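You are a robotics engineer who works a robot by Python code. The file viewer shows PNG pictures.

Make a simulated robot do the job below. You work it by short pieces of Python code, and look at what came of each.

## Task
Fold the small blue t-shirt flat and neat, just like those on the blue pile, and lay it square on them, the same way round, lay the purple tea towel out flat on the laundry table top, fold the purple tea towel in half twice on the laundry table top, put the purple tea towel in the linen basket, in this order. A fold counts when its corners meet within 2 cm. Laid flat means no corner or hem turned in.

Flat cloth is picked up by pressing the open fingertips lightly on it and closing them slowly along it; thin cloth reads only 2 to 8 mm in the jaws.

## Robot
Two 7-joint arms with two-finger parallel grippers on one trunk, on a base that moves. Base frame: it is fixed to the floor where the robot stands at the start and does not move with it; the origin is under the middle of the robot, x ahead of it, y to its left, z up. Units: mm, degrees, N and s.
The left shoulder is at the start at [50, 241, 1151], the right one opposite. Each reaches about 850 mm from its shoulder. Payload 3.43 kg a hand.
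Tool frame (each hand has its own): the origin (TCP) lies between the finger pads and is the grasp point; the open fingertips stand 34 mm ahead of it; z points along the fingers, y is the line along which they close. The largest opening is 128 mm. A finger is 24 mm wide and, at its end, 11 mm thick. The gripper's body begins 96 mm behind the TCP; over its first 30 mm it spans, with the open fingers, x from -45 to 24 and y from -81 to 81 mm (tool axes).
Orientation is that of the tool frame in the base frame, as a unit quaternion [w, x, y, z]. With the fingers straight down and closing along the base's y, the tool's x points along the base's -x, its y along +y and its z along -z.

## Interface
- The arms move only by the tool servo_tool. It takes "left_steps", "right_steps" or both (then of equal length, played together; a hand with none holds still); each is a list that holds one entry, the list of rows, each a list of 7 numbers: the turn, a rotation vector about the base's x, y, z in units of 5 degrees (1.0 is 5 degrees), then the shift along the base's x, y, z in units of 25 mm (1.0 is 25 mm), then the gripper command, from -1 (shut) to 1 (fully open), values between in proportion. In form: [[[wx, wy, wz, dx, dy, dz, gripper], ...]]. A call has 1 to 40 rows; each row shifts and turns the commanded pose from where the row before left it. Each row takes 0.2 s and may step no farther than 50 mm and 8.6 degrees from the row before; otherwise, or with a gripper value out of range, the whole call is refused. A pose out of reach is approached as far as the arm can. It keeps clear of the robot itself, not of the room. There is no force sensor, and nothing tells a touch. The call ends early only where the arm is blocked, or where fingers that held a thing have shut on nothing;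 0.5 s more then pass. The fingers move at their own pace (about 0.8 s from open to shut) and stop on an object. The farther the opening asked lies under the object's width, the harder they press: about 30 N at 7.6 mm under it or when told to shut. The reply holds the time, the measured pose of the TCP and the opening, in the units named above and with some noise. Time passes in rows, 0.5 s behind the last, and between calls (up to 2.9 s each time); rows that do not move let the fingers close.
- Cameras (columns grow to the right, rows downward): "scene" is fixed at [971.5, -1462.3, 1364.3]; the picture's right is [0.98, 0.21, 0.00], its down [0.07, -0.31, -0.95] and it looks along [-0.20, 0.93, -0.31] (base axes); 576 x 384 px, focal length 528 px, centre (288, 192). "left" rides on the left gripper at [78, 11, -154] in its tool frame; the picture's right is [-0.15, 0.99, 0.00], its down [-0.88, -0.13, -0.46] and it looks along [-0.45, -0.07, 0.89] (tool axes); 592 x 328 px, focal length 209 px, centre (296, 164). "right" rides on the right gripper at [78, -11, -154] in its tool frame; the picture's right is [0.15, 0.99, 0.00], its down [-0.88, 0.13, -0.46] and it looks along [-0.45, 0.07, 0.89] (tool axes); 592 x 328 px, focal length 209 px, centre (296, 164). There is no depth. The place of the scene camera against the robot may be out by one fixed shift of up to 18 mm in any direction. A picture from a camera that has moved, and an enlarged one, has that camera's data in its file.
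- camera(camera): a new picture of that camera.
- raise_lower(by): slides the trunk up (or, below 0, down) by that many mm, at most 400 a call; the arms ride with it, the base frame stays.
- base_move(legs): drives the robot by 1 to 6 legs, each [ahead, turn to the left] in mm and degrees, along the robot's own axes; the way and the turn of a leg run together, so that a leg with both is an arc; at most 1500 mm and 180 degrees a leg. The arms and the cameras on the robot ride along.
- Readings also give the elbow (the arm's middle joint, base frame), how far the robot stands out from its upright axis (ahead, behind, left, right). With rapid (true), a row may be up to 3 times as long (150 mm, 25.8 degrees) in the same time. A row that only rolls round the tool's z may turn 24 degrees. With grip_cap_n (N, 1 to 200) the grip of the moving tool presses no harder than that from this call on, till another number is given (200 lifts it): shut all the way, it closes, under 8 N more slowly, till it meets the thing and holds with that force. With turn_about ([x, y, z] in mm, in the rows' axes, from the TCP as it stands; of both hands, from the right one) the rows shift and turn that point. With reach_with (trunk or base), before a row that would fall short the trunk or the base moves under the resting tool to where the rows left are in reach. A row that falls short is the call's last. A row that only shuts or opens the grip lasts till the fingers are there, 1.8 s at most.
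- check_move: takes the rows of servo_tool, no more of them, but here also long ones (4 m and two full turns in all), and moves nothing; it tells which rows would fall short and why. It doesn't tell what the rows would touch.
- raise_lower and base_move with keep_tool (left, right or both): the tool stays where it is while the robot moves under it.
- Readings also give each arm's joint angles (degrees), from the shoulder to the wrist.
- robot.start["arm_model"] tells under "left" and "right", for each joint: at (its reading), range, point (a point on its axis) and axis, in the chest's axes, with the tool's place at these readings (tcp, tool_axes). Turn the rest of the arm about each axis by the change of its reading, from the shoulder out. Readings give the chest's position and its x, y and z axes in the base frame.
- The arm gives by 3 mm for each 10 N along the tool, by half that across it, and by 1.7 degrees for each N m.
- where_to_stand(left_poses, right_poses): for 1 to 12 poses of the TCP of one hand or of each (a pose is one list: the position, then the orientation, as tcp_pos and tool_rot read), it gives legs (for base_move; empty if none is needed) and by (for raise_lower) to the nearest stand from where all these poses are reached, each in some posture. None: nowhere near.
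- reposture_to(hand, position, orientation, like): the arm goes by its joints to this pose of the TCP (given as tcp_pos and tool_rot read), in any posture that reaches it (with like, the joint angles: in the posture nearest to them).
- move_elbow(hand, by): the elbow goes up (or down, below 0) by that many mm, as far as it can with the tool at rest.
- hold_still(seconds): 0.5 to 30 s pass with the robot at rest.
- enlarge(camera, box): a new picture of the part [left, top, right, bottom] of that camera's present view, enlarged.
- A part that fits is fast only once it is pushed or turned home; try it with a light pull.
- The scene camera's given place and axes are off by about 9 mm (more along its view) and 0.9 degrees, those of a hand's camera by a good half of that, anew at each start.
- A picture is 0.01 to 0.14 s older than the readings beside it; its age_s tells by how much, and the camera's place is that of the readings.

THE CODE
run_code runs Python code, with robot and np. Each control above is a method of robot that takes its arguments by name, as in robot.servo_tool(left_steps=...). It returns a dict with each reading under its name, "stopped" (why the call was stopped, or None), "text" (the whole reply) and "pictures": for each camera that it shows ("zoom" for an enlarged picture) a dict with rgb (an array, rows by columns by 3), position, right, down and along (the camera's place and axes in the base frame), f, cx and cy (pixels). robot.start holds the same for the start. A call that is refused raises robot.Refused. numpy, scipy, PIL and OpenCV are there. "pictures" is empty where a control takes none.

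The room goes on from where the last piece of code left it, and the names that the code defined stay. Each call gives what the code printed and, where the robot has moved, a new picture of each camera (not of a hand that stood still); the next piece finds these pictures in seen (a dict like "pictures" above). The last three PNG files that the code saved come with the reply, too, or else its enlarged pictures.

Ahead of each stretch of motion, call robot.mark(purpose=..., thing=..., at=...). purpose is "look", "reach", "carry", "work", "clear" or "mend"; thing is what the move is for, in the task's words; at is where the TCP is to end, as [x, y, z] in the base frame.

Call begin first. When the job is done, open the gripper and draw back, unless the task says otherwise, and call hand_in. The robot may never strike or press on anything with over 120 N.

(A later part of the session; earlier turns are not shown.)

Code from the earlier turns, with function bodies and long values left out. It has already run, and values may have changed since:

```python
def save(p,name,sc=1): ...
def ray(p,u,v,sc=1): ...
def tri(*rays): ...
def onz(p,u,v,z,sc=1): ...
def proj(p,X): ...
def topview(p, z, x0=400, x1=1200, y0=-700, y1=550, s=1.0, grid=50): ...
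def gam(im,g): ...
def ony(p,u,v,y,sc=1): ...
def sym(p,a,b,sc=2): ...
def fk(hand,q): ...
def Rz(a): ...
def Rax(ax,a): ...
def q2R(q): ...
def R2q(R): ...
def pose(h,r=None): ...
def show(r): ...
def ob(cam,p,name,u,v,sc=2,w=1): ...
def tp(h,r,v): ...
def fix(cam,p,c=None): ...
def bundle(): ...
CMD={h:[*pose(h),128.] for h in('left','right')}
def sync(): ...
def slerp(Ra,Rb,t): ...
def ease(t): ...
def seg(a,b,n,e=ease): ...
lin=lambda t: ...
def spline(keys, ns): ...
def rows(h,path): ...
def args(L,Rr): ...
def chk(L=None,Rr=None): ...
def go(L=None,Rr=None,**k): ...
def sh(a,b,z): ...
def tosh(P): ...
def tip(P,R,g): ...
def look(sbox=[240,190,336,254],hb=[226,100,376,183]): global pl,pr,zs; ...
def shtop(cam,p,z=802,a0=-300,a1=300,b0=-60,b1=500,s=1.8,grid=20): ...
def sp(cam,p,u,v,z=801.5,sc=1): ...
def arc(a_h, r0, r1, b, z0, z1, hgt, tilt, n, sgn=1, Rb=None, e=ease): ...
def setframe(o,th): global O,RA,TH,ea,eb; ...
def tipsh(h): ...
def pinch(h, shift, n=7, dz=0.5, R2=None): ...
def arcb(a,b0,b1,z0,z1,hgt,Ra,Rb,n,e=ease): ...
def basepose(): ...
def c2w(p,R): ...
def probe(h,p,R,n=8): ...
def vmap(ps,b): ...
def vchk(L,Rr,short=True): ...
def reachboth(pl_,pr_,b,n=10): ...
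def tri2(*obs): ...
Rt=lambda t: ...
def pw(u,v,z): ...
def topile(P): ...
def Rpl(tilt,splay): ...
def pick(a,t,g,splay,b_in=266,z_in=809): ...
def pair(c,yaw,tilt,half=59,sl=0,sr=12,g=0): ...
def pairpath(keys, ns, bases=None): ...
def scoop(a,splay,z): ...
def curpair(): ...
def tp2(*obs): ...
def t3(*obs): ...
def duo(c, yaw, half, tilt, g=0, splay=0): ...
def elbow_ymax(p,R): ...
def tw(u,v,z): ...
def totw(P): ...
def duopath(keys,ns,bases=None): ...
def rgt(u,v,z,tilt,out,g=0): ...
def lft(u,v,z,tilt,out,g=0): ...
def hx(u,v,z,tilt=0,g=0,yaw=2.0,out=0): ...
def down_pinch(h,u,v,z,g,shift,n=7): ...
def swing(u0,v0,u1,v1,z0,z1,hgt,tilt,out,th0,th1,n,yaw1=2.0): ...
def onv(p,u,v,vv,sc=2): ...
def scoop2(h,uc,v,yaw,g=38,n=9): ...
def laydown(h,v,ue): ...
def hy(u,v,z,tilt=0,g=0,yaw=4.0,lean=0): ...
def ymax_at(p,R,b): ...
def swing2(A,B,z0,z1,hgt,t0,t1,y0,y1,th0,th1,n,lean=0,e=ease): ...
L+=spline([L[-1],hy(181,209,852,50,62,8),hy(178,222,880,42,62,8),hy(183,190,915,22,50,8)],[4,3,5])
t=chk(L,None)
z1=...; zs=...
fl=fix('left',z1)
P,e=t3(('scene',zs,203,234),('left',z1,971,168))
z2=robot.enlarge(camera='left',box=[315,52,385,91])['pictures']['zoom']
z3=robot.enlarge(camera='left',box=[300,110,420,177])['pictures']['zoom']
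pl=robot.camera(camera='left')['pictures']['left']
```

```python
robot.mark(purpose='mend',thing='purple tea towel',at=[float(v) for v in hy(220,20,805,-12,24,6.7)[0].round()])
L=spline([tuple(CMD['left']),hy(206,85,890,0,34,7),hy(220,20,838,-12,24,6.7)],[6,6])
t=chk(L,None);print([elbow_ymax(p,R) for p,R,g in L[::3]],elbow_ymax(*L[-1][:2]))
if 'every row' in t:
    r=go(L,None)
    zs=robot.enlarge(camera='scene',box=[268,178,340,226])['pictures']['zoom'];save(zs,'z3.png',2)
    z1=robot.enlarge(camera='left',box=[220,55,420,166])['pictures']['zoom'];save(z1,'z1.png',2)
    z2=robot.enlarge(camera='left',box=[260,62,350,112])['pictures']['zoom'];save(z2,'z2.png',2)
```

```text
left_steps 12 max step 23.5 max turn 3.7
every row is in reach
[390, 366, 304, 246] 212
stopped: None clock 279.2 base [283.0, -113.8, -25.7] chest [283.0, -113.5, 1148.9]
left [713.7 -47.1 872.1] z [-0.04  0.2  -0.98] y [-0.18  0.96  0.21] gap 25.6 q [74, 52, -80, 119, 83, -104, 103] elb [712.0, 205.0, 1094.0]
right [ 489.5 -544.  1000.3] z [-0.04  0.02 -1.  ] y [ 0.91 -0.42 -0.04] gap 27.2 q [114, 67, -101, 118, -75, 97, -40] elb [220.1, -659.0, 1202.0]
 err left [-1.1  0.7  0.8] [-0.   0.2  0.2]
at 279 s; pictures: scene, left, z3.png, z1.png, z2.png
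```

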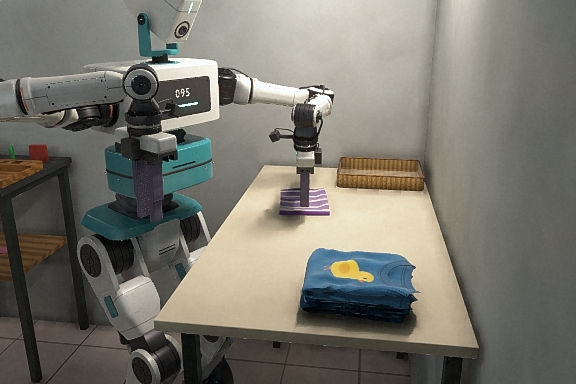

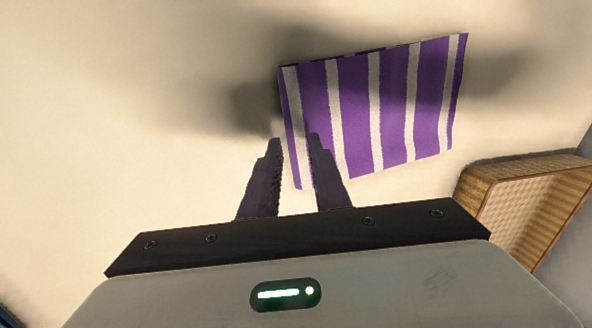

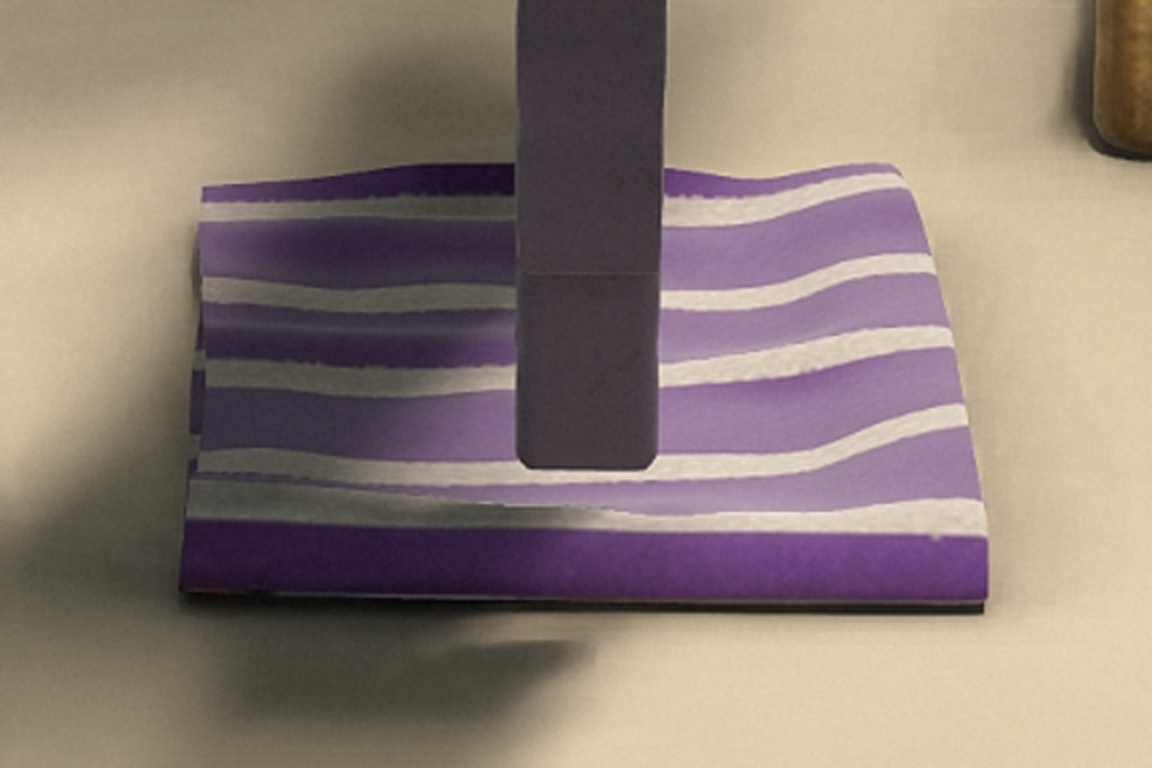

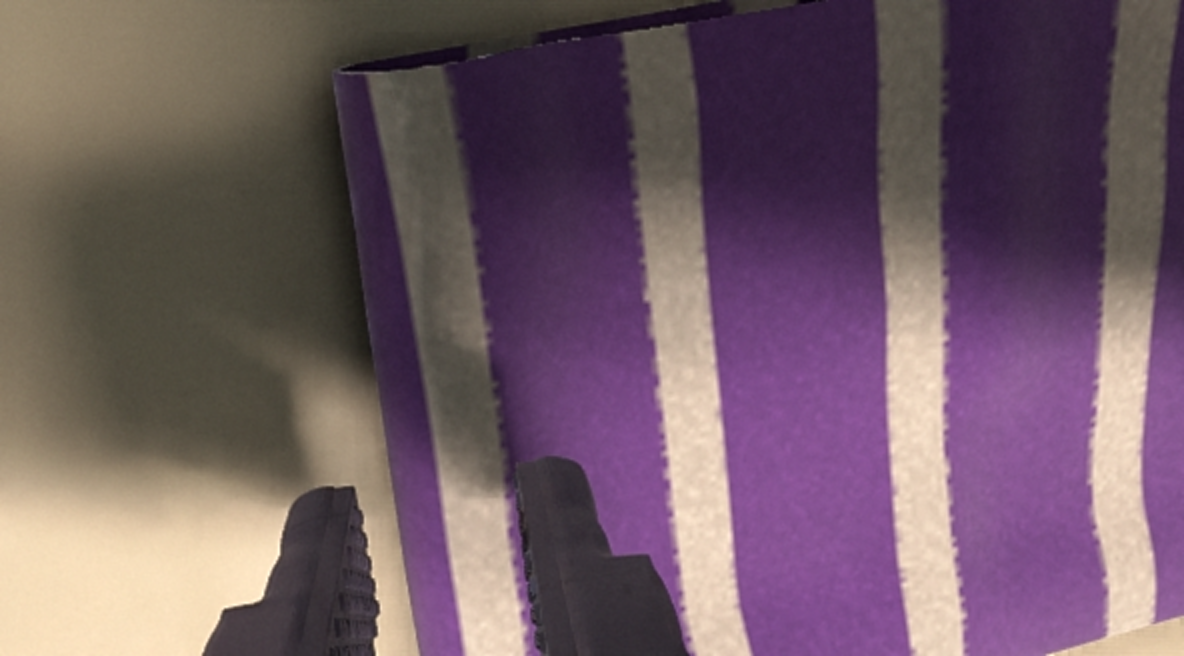

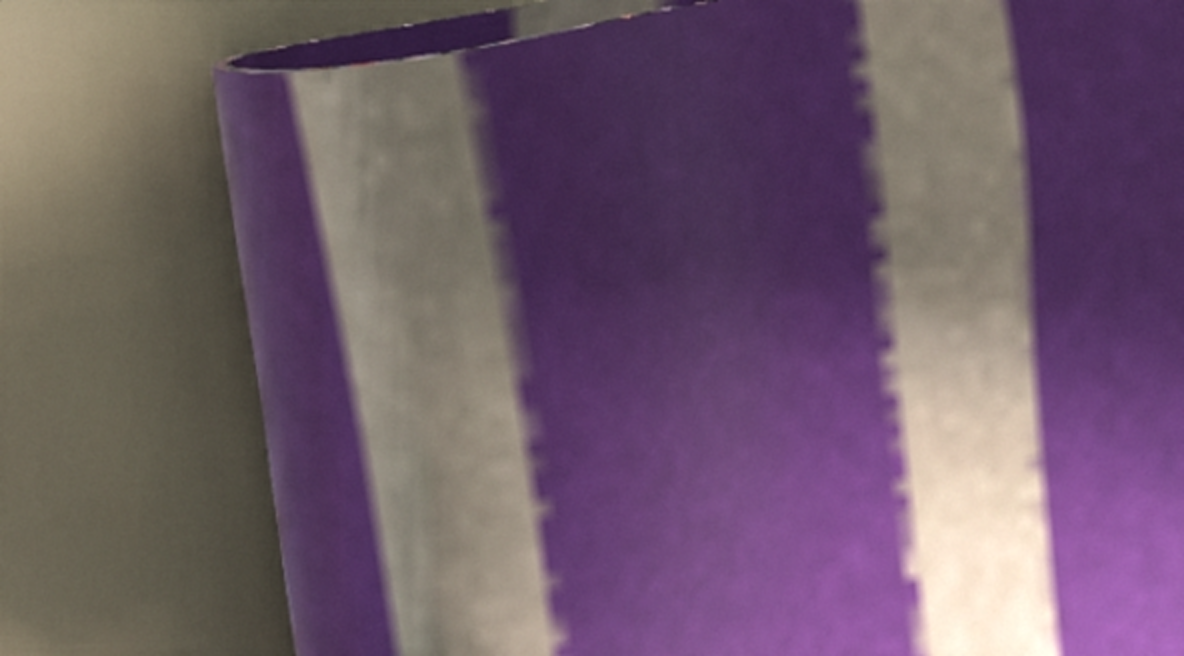

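```python
fs=fix('scene',zs);fl=fix('left',z1)
for n,a,b in[('low crease',(180,590),(333,70)),('s5 outer',(186,519),(367,73)),('s5 inner',(190,481),(447,67)),('s4 a',(198,471),(622,34)),('s4 b',(200,449),(687,24))]:
    P,e=t3(('scene',zs,*a),('left',z1,*b));print(n,totw(P),e)
def curve_match(suv,cur):
    cur=np.array(cur,float);T=np.linspace(0,len(cur)-1,200);cu=np.stack([np.interp(T,range(len(cur)),cur[:,k]) for k in(0,1)],1)
    best=sorted([(max(e),i,totw(P)) for i,(P,e) in enumerate(t3(('scene',zs,*suv),('left',z1,*c)) for c in cu)],key=lambda x:x[0]);return best[0][2],best[0][0]
lo=[(333,70),(358,230),(380,390),(418,650)];s5o=[(367,73),(398,230),(425,390),(463,650)];s5i=[(447,67),(472,230),(494,390),(528,650)];s4=[(622,34),(642,260),(660,420),(678,600)]
for x,(y1,y2,y3,y4) in {400:(596,525,495,481),560:(598,529,507,483),700:(599,532,514,481)}.items():
    print(x,'low',curve_match((x,y1),lo),'s5o',curve_match((x,y2),s5o),'s5i',curve_match((x,y3),s5i),'s4',curve_match((x,y4),s4))
print(robot.start['arm_model']['left'])
```

```text
low crease [145.8  11.  800.9] [0.3, 0.3]
s5 outer [146.3  15.  813.3] [0.3, 0.3]
s5 inner [145.3  27.7 816. ] [0.1, 0.1]
s4 a [141.   61.2 805.5] [0.2, 0.2]
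s4 b [139.6  73.  805.6] [0.2, 0.2]
400 low (array([185.9,  15.3, 800.4]), 0.0) s5o (array([184.9,  21.4, 811.8]), 0.1) s5i (array([183.2,  34. , 813. ]), 0.1) s4 (array([178.5,  67.5, 803.2]), 0.1)
560 low (array([214.8,  18.2, 800.5]), 0.0) s5o (array([213.9,  25.3, 811.2]), 0.0) s5i (array([212.1,  38.3, 810.5]), 0.2) s4 (array([208.1,  72.9, 802.4]), 0.1)
700 low (array([240. ,  20.8, 800.7]), 0.1) s5o (array([239.1,  28.3, 810.9]), 0.0) s5i (array([237.8,  41.8, 809.3]), 0.0) s4 (array([234.1,  77. , 802.7]), 0.1)
{'at': [137.46, 20.2, -135.15, 44.54, 136.95, -106.34, 13.21], 'range': [[-66.0, 170.0], [-23.0, 147.0], [-147.0, 147.0], [2.0, 144.0], [-164.0, 164.0], [-115.0, 115.0], [-172.0, 172.0]], 'point': [[50.0, 176.8, 0.0], [50.0, 241.2, 0.0], [109.0, 273.3, 64.3], [260.4, 334.9, 208.4], [349.2, 328.3, 249.5], [539.8, 283.8, 307.1], [539.8, 283.6, 252.1]], 'axis': [[0.0, -1.0, 0.0], [-0.7368, 0.0, 0.6761], [-0.6345, -0.3453, -0.6915], [0.3541, 0.6654, -0.6572], [-0.9341, 0.2182, -0.2825], [-0.2284, -0.9736, 0.0032], [-0.0004, 0.0034, 1.0]], 'slides': [False, False, False, False, False, False, False], 'tcp': [539.9, 283.0, 71.1], 'tool_axes': [[-1.0, -0.0001, -0.0004], [-0.0001, 1.0, -0.0034], [0.0004, -0.0034, -1.0]]}
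at 279 s; pictures: none, as the robot has not moved
```

```python
yw=6.2;nv=np.array([-np.sin(np.radians(yw)),np.cos(np.radians(yw))]);g0=25
c0=np.array([215,26.0])
L=spline([tuple(CMD['left']),hy(*c0,803.2,-10,g0,yw)],[5]);L.append(L[-1])
n=7
for i in range(1,n+2):
    s=np.clip((i-0.7)/n,0,1);g=max(g0*(1-s),6);tau=10+6*s
    L.append(hy(*(c0+nv*3*s),805.4-g/2*np.sin(np.radians(tau)),-tau,g0*max(0,1-i/n),yw))
t=chk(L,None)
if 'every row' in t:
    r=go(L,None)
    zs=robot.enlarge(camera='scene',box=[268,178,340,226])['pictures']['zoom'];save(zs,'z3.png',2)
    z1=robot.enlarge(camera='left',box=[230,35,500,185])['pictures']['zoom'];save(z1,'z1.png',2)
    z2=robot.enlarge(camera='left',box=[250,100,350,156])['pictures']['zoom'];save(z2,'z2.png',2)
```

```text
left_steps 14 max step 7.1 max turn 0.9
every row is in reach
stopped: None clock 282.3 base [283.1, -113.8, -25.7] chest [282.8, -113.6, 1148.9]
left [708.7 -41.8 840.2] z [-0.05  0.27 -0.96] y [-0.16  0.95  0.28] gap 5.0 q [70, 49, -83, 117, 79, -104, 102] elb [713.0, 195.0, 1079.0]
right [ 489.4 -544.1 1000.1] z [-0.04  0.02 -1.  ] y [ 0.91 -0.42 -0.04] gap 27.2 q [114, 67, -101, 118, -75, 97, -40] elb [220.1, -659.0, 1202.0]
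 err left [-0.6 -0.3  2.9] [ 0.   0.  -0.3]
at 282 s; pictures: scene, left, z3.png, z1.png, z2.png
```

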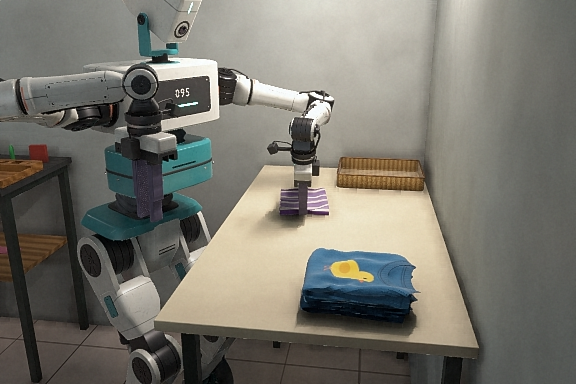

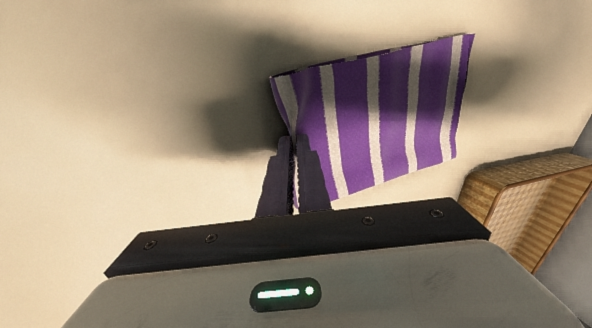

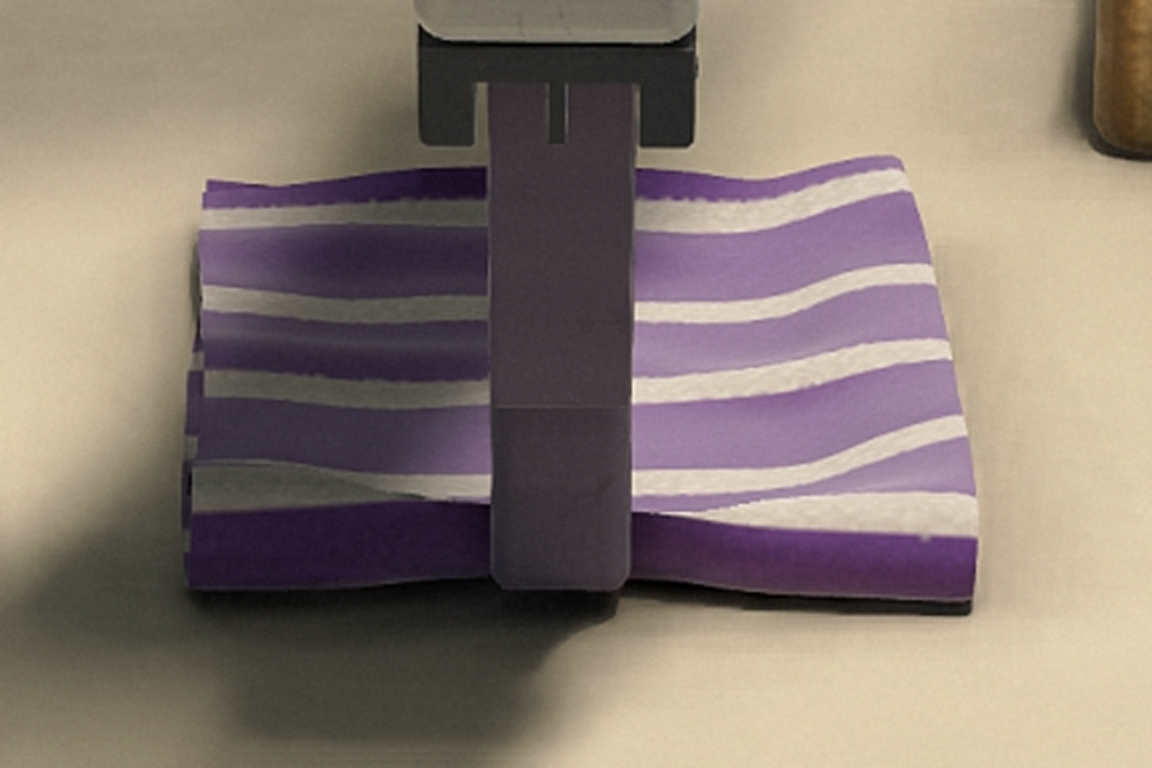

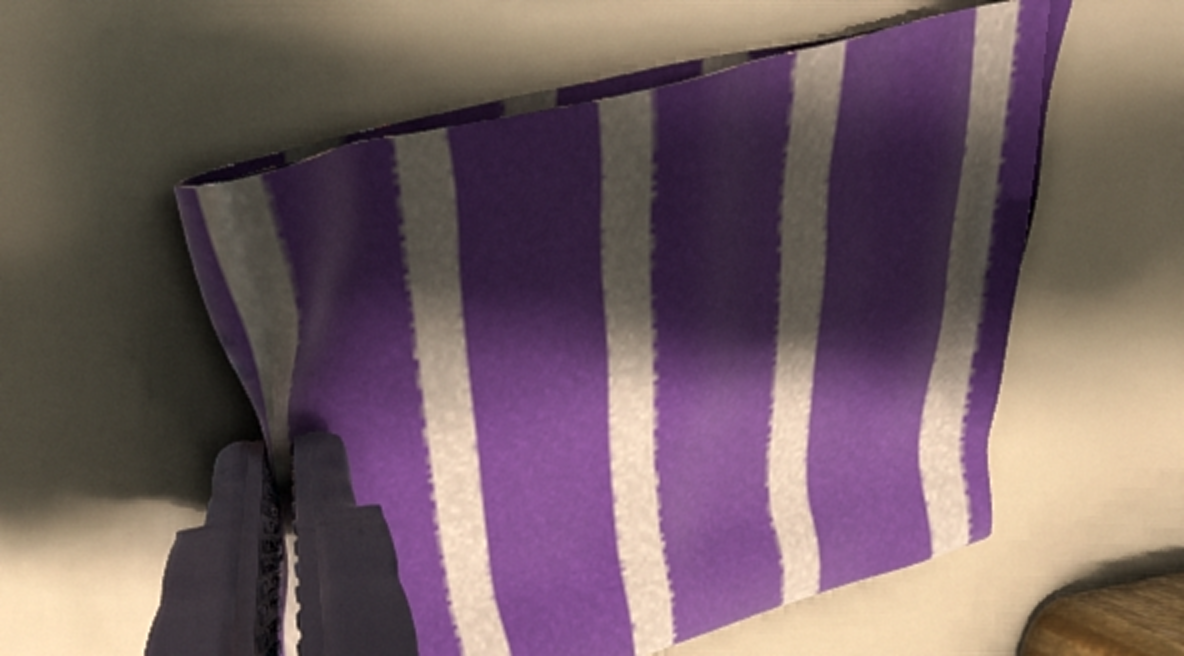

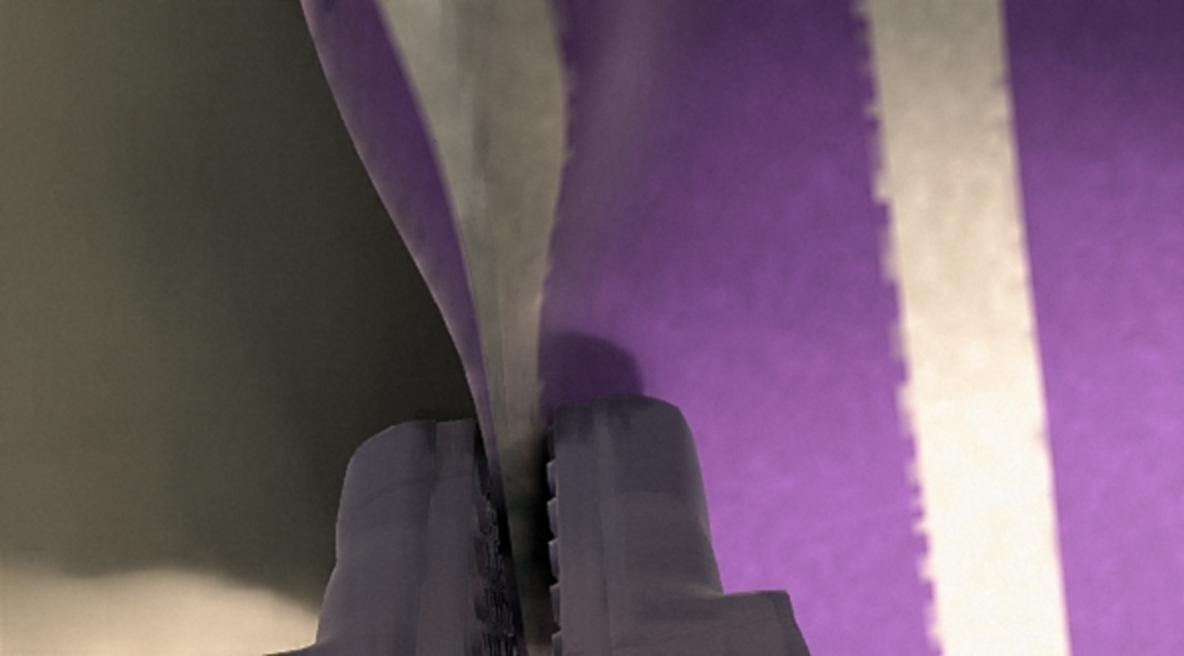

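```python
L=spline([tuple(CMD['left']),hy(213,38,862,-12,0,6.5)],[6])
t=chk(L,None)
if 'every row' in t:
    r=go(L,None)
    zs=robot.enlarge(camera='scene',box=[268,170,340,218])['pictures']['zoom'];save(zs,'z3.png',2)
    z2=robot.enlarge(camera='left',box=[240,60,420,160])['pictures']['zoom'];save(z2,'z2.png',2)
```

```text
left_steps 6 max step 9.9 max turn 0.7
every row is in reach
stopped: None clock 283.9 base [283.0, -113.8, -25.7] chest [283.1, -113.5, 1149.5]
left [705.8 -28.6 896.3] z [-0.04  0.21 -0.98] y [-0.18  0.96  0.21] gap 4.0 q [79, 56, -82, 123, 87, -104, 103] elb [707.0, 223.0, 1117.0]
right [ 489.5 -544.  1000.4] z [-0.04  0.02 -1.  ] y [ 0.91 -0.42 -0.04] gap 27.2 q [114, 67, -101, 118, -75, 97, -40] elb [220.1, -659.0, 1202.0]
 err left [-0.9  1.7  1. ] [0.1 0.2 0.2]
at 284 s; pictures: scene, left, z3.png, z2.png
```

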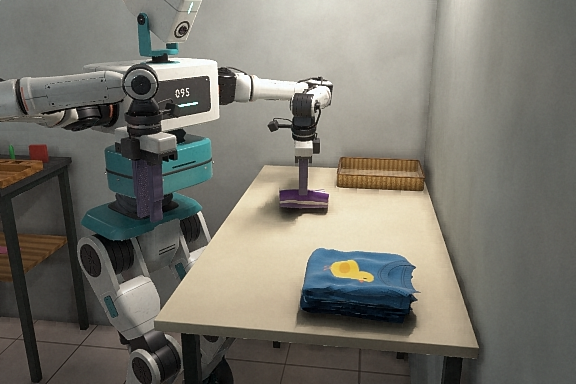

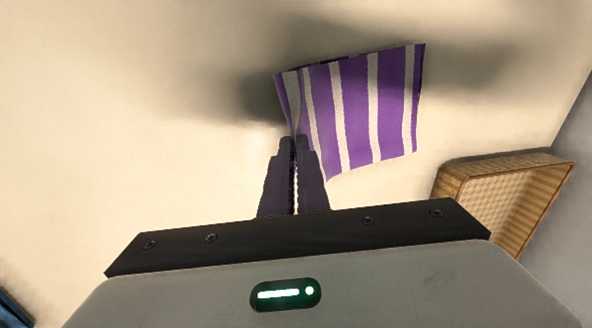

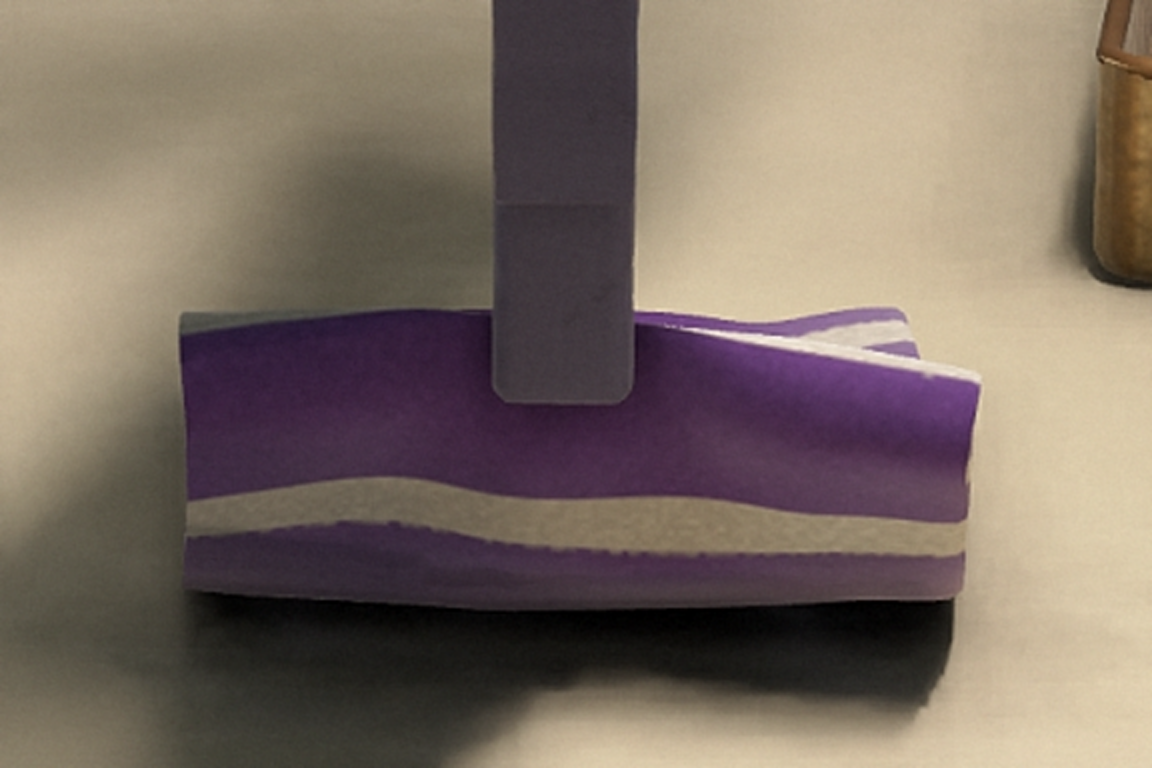

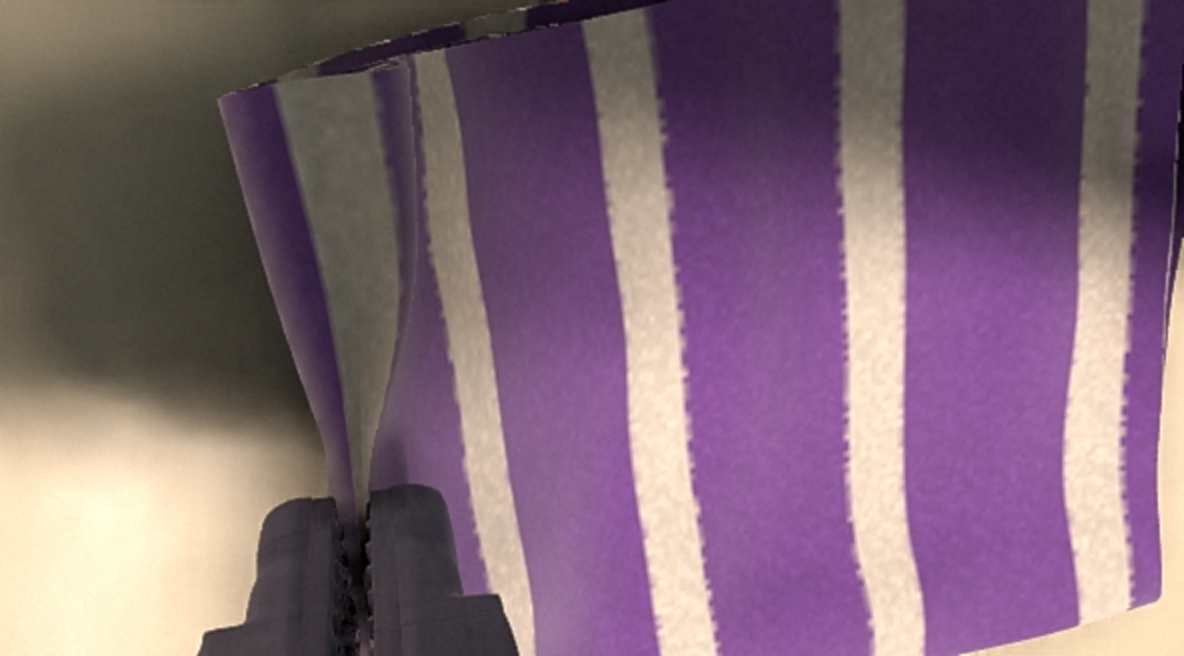

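```python
L=spline([tuple(CMD['left']),hy(208,75,945,-6,0,7),hy(202,125,988,0,0,7)],[6,5])
t=chk(L,None);print([elbow_ymax(p,R) for p,R,g in L[::3]],elbow_ymax(*L[-1][:2]))
if 'every row' in t:
    r=go(L,None)
    zs=robot.enlarge(camera='scene',box=[245,128,365,208])['pictures']['zoom'];save(zs,'z3.png',2)
    z2=robot.enlarge(camera='left',box=[230,50,380,133])['pictures']['zoom'];save(z2,'z2.png',2)
```

```text
left_steps 11 max step 17.2 max turn 1.2
every row is in reach
[238, 268, 301, 336] 347
stopped: None clock 286.5 base [283.1, -113.8, -25.7] chest [283.2, -113.6, 1149.5]
left [ 688.5   63.4 1023.1] z [-0.  0. -1.] y [-0.18  0.98  0.  ] gap 4.0 q [90, 83, -65, 133, 108, -109, 89] elb [613.0, 335.0, 1158.0]
right [ 489.7 -544.2 1000.1] z [-0.04  0.02 -1.  ] y [ 0.91 -0.42 -0.04] gap 27.2 q [114, 67, -101, 118, -75, 97, -40] elb [220.1, -659.0, 1202.0]
 err left [-0.3  0.6  1.1] [ 0.2  0.2 -0.1]
at 287 s; pictures: scene, left, z3.png, z2.png
```

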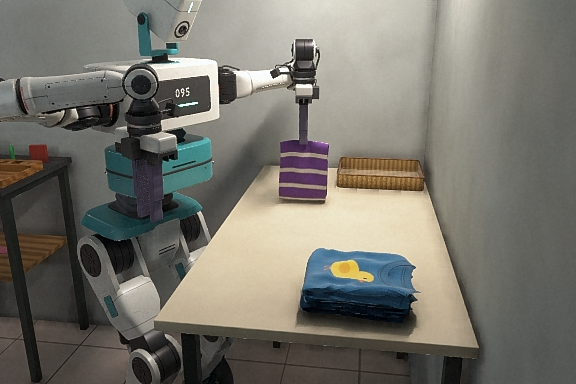

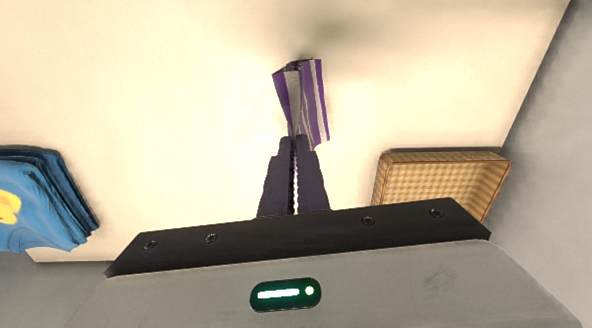

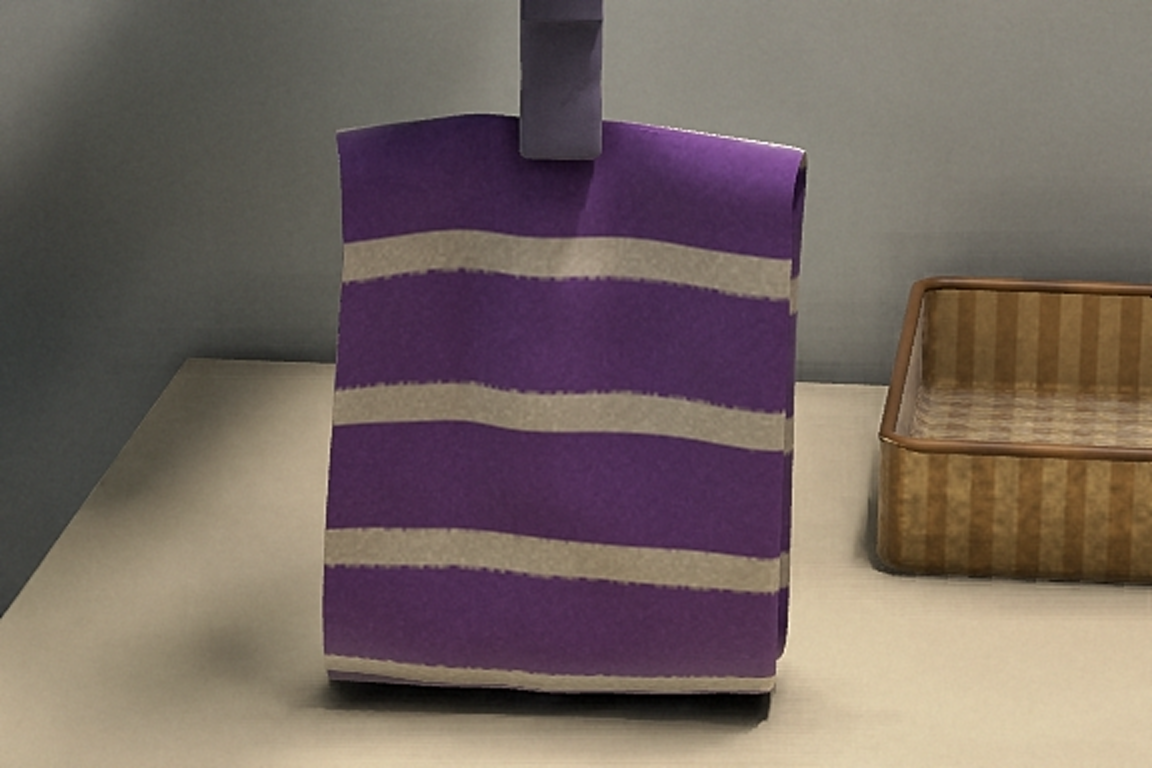

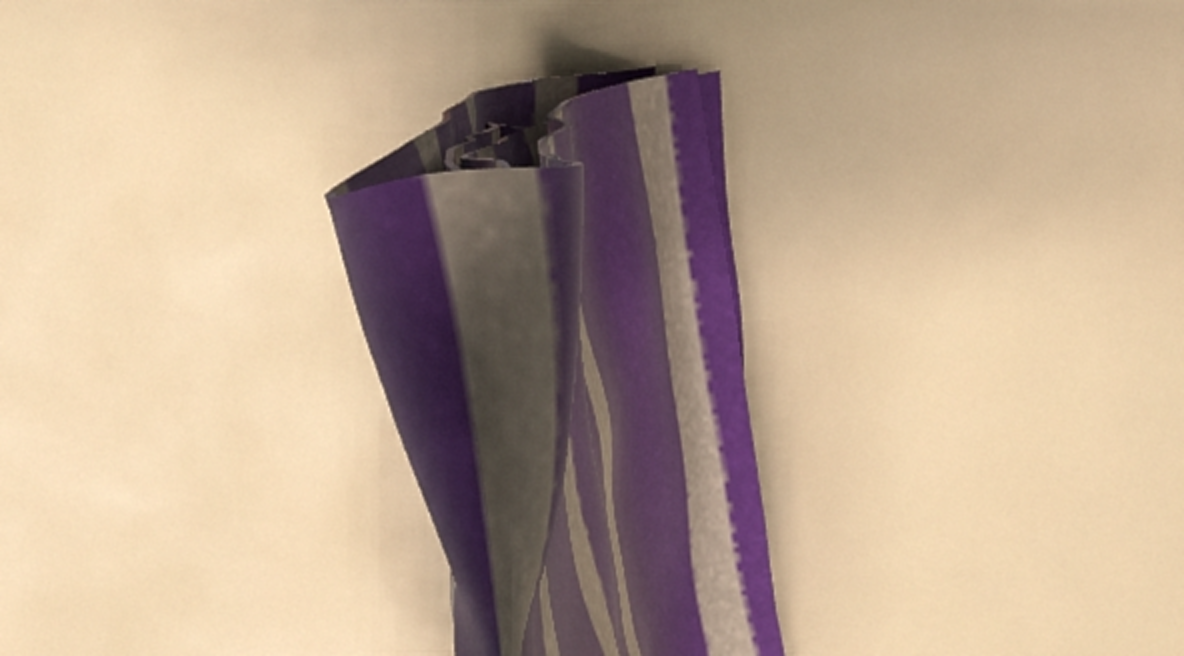

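```python
z2=robot.enlarge(camera='left',box=[270,45,340,84])['pictures']['zoom']
im=(255*(z2['rgb']/255.)**0.6).astype(np.uint8);save(dict(z2,rgb=im),'z2.png',2)
z3=robot.enlarge(camera='scene',box=[272,180,332,212])['pictures']['zoom'];save(z3,'z3.png',2)
print(z2['f'],z2['position'])
```

```text
1756.6 [ 609.8   59.9 1176.5]
at 287 s; pictures: z2.png, z3.png
```

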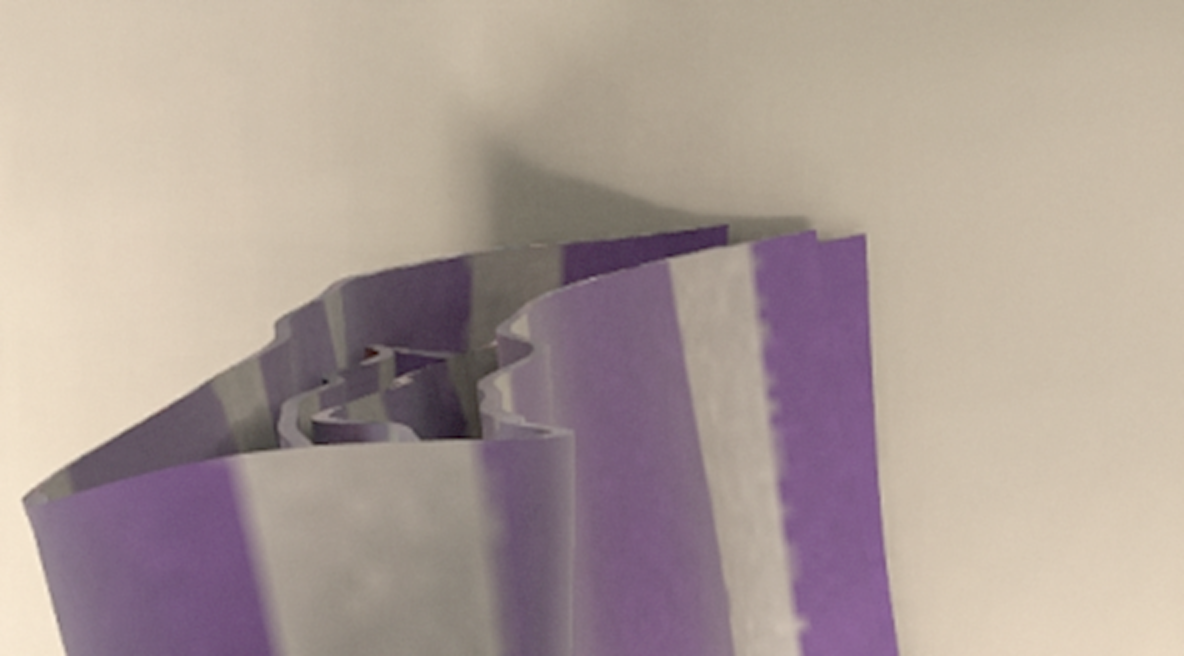

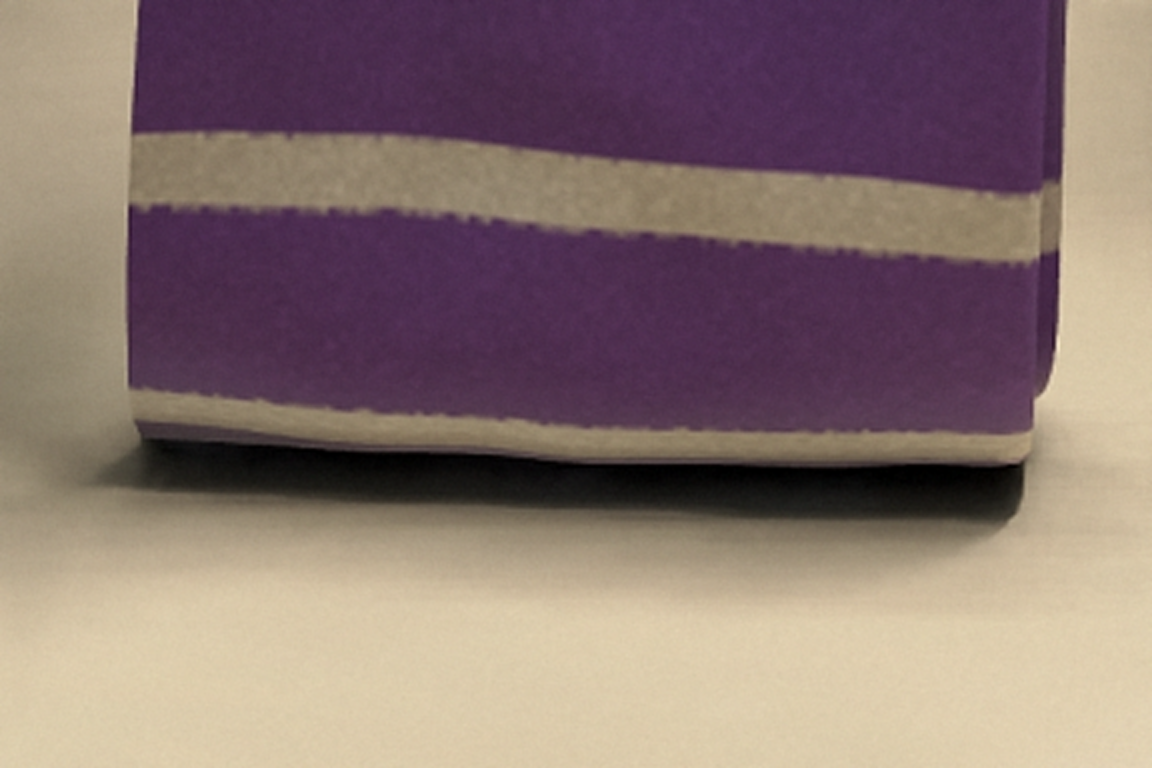

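```python
L=spline([tuple(CMD['left']),hy(203,118,1003,1,0,7)],[4])
t=chk(L,None)
if 'every row' in t:
    r=go(L,None)
    z2=robot.enlarge(camera='left',box=[270,45,340,84])['pictures']['zoom']
    im=(255*(z2['rgb']/255.)**0.6).astype(np.uint8);save(dict(z2,rgb=im),'z2.png',2)
    z3=robot.enlarge(camera='scene',box=[272,180,332,212])['pictures']['zoom'];save(z3,'z3.png',2)
```

```text
left_steps 4 max step 4.1 max turn 0.2
every row is in reach
stopped: None clock 288.6 base [283.1, -113.8, -25.7] chest [283.1, -113.5, 1149.5]
left [ 689.6   57.6 1038.2] z [ 0.   -0.02 -1.  ] y [-0.18  0.98 -0.02] gap 3.8 q [92, 82, -63, 132, 110, -110, 90] elb [618.0, 331.0, 1161.0]
right [ 489.7 -544.1 1000.1] z [-0.04  0.02 -1.  ] y [ 0.91 -0.42 -0.04] gap 27.2 q [114, 67, -101, 118, -75, 97, -40] elb [220.1, -659.0, 1202.0]
 err left [-0.6  1.2  1.2] [-0.2  0.1 -0.1]
at 289 s; pictures: scene, left, z2.png, z3.png
```

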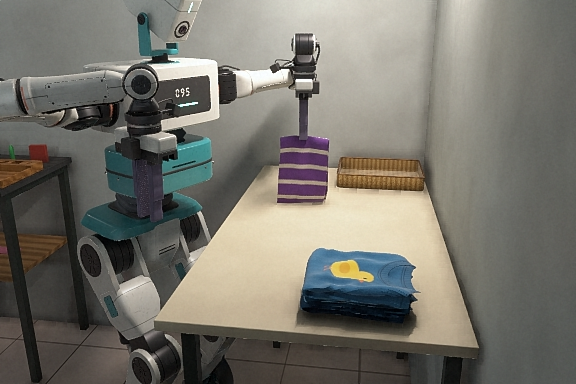

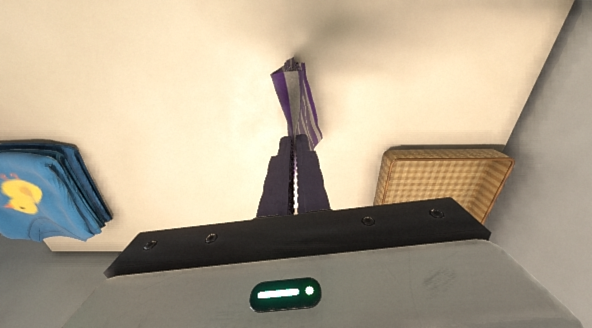

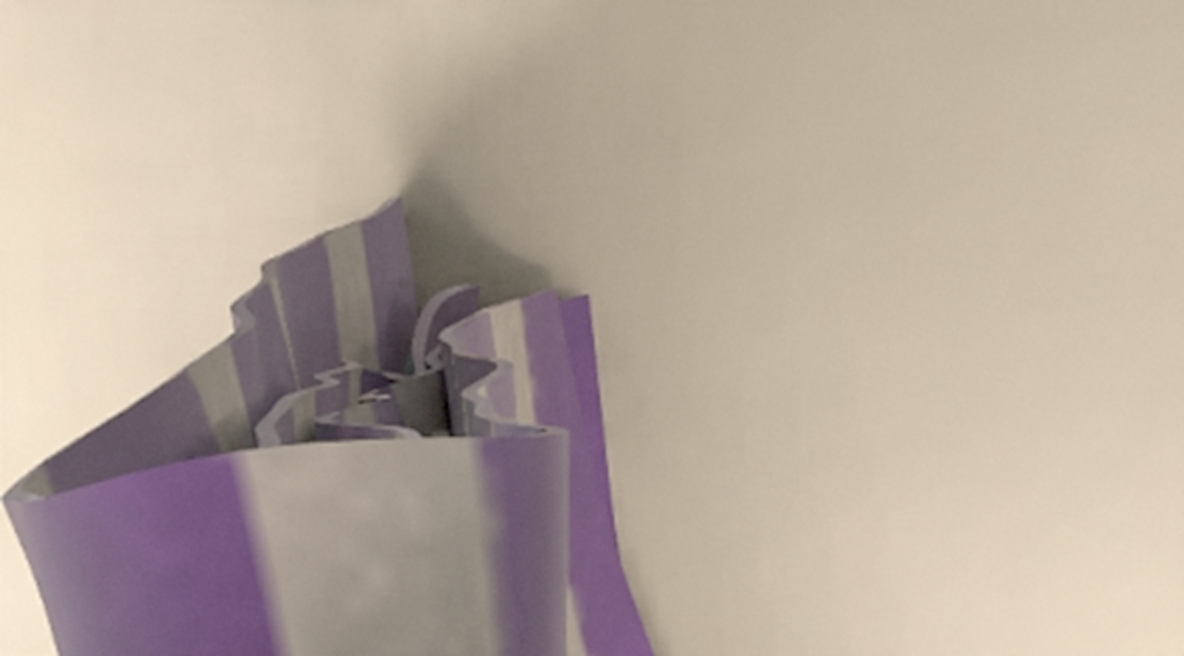

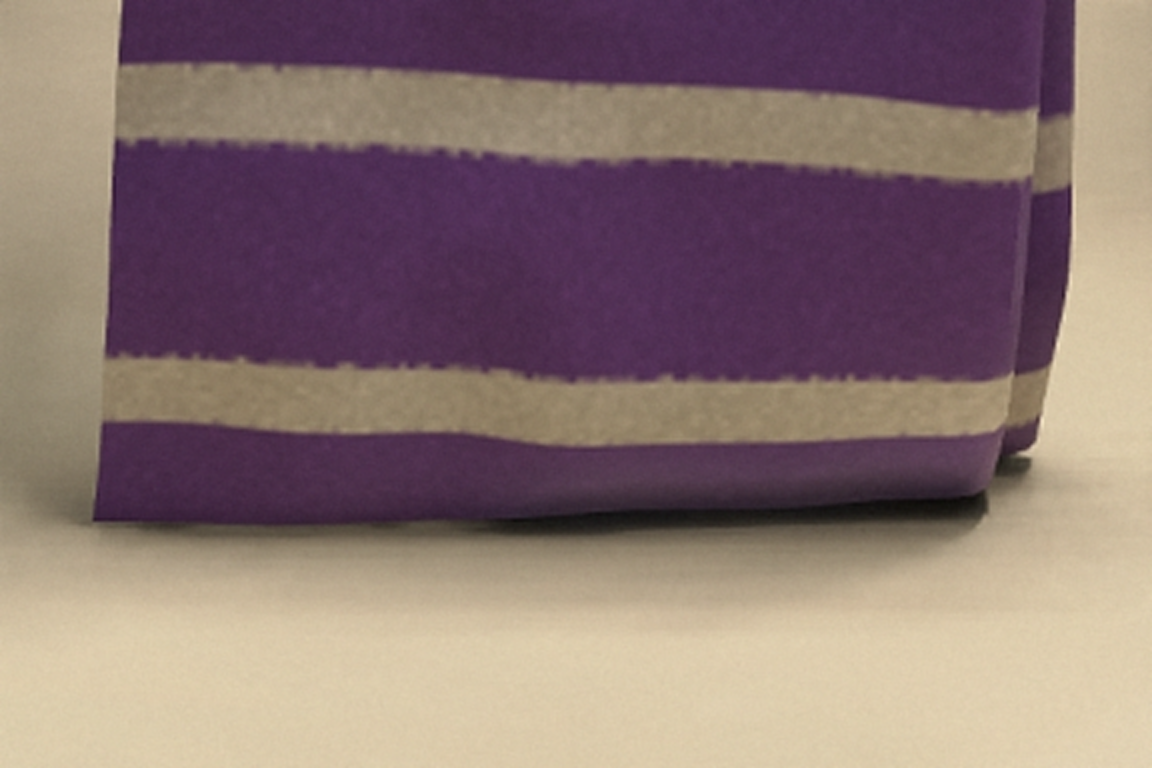

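```python
L=spline([tuple(CMD['left']),hy(203,115,978,-3,0,7)],[5])
t=chk(L,None)
if 'every row' in t:
    r=go(L,None)
    z2=robot.enlarge(camera='left',box=[270,45,340,84])['pictures']['zoom']
    im=(255*(z2['rgb']/255.)**0.6).astype(np.uint8);save(dict(z2,rgb=im),'z2.png',2)
    z3=robot.enlarge(camera='scene',box=[272,180,332,212])['pictures']['zoom'];save(z3,'z3.png',2)
```

```text
left_steps 5 max step 5.1 max turn 0.8
every row is in reach
stopped: None clock 290.1 base [283.1, -113.8, -25.7] chest [283.1, -113.7, 1149.6]
left [ 689.4   51.6 1012.9] z [-0.01  0.05 -1.  ] y [-0.18  0.98  0.05] gap 4.0 q [89, 79, -66, 133, 106, -110, 93] elb [632.0, 320.0, 1156.0]
right [ 489.6 -544.2 1000.1] z [-0.04  0.02 -1.  ] y [ 0.91 -0.42 -0.04] gap 27.2 q [114, 67, -101, 118, -75, 97, -40] elb [220.1, -659.0, 1202.0]
 err left [-1.4  0.5  0.9] [-0.1 -0.2 -0.3]
at 291 s; pictures: scene, left, z2.png, z3.png
```

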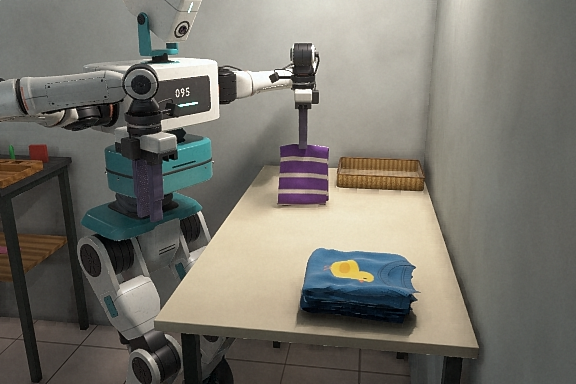

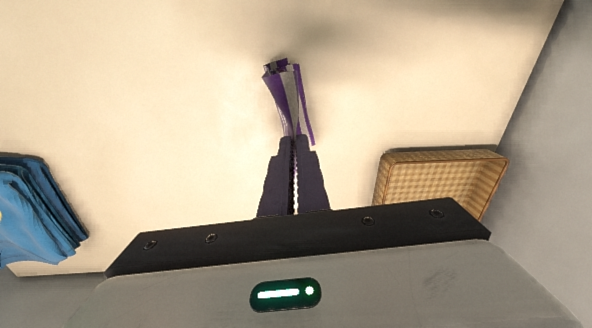

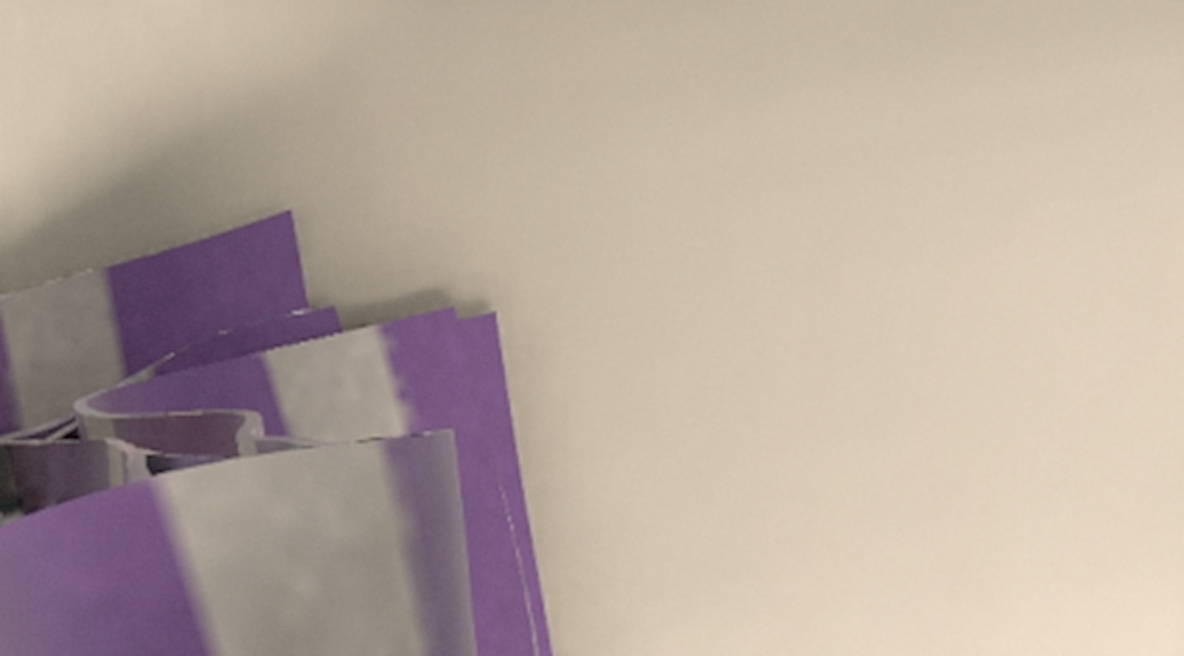

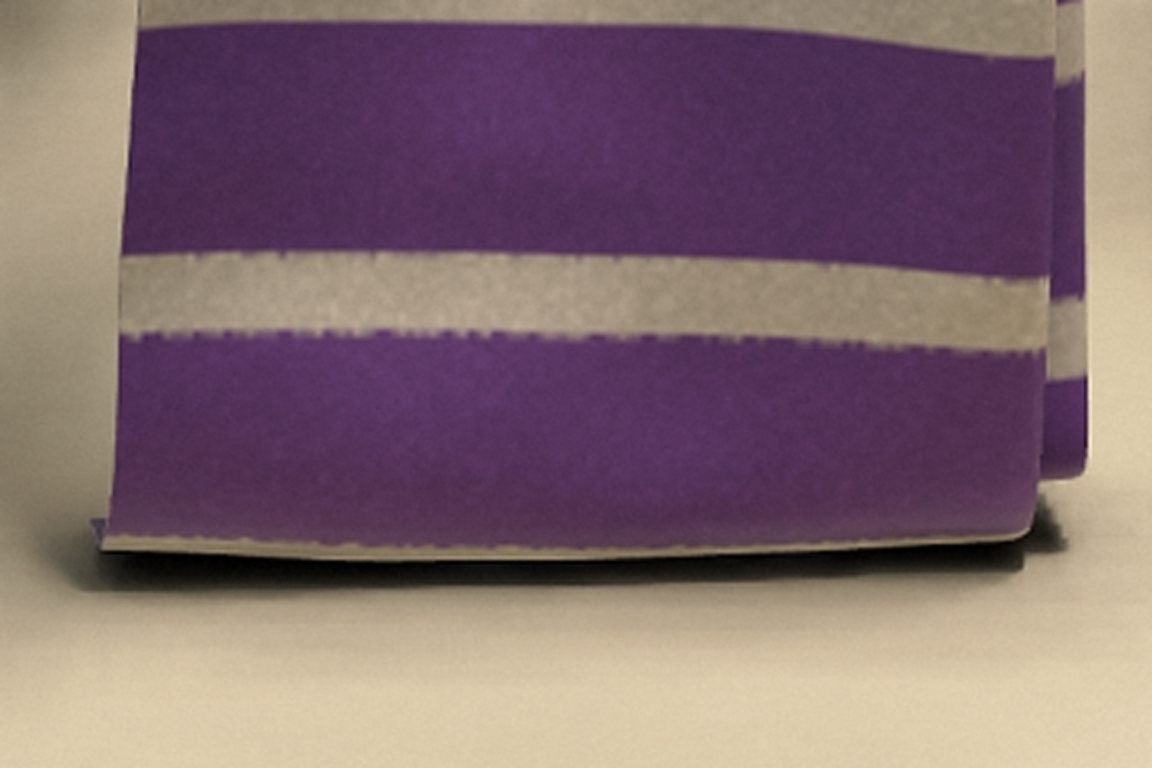

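```python
L=spline([tuple(CMD['left']),hy(211,45,915,-12,0,7),hy(221,-35,862,-20,0,7),hy(229,-100,848,-22,0,7)],[6,5,5])
t=chk(L,None)
if 'every row' in t:
    r=go(L,None)
    pl=robot.camera(camera='left')['pictures']['left']
    c=proj(fix('left',pl),tw(140,80,803));print(c)
    z2=robot.enlarge(camera='left',box=[int(c[0])-70,max(0,int(c[1])-30),int(c[0])+50,max(0,int(c[1])-30)+67])['pictures']['zoom']
    im=(255*(z2['rgb']/255.)**0.7).astype(np.uint8);save(dict(z2,rgb=im),'z2.png',2)
    z3=robot.enlarge(camera='scene',box=[262,185,352,245])['pictures']['zoom'];save(z3,'z3.png',2)
```

```text
left_steps 16 max step 22.0 max turn 1.6
every row is in reach
stopped: None clock 294.2 base [283.0, -113.8, -25.7] chest [283.0, -113.3, 1150.7]
left [ 730.9 -171.3  880.4] z [-0.07  0.36 -0.93] y [-0.17  0.91  0.37] gap 3.8 q [89, 21, -98, 88, 95, -103, 103] elb [740.0, 40.0, 1145.0]
right [ 489.6 -543.8 1000.3] z [-0.04  0.02 -1.  ] y [ 0.91 -0.42 -0.04] gap 27.2 q [114, 67, -101, 118, -75, 97, -39] elb [220.0, -659.0, 1203.0]
 err left [-1.7  1.2  0.9] [-0.2  0.  -0.1]
[406.90319092  52.84248182]
at 294 s; pictures: scene, left, z2.png, z3.png
```

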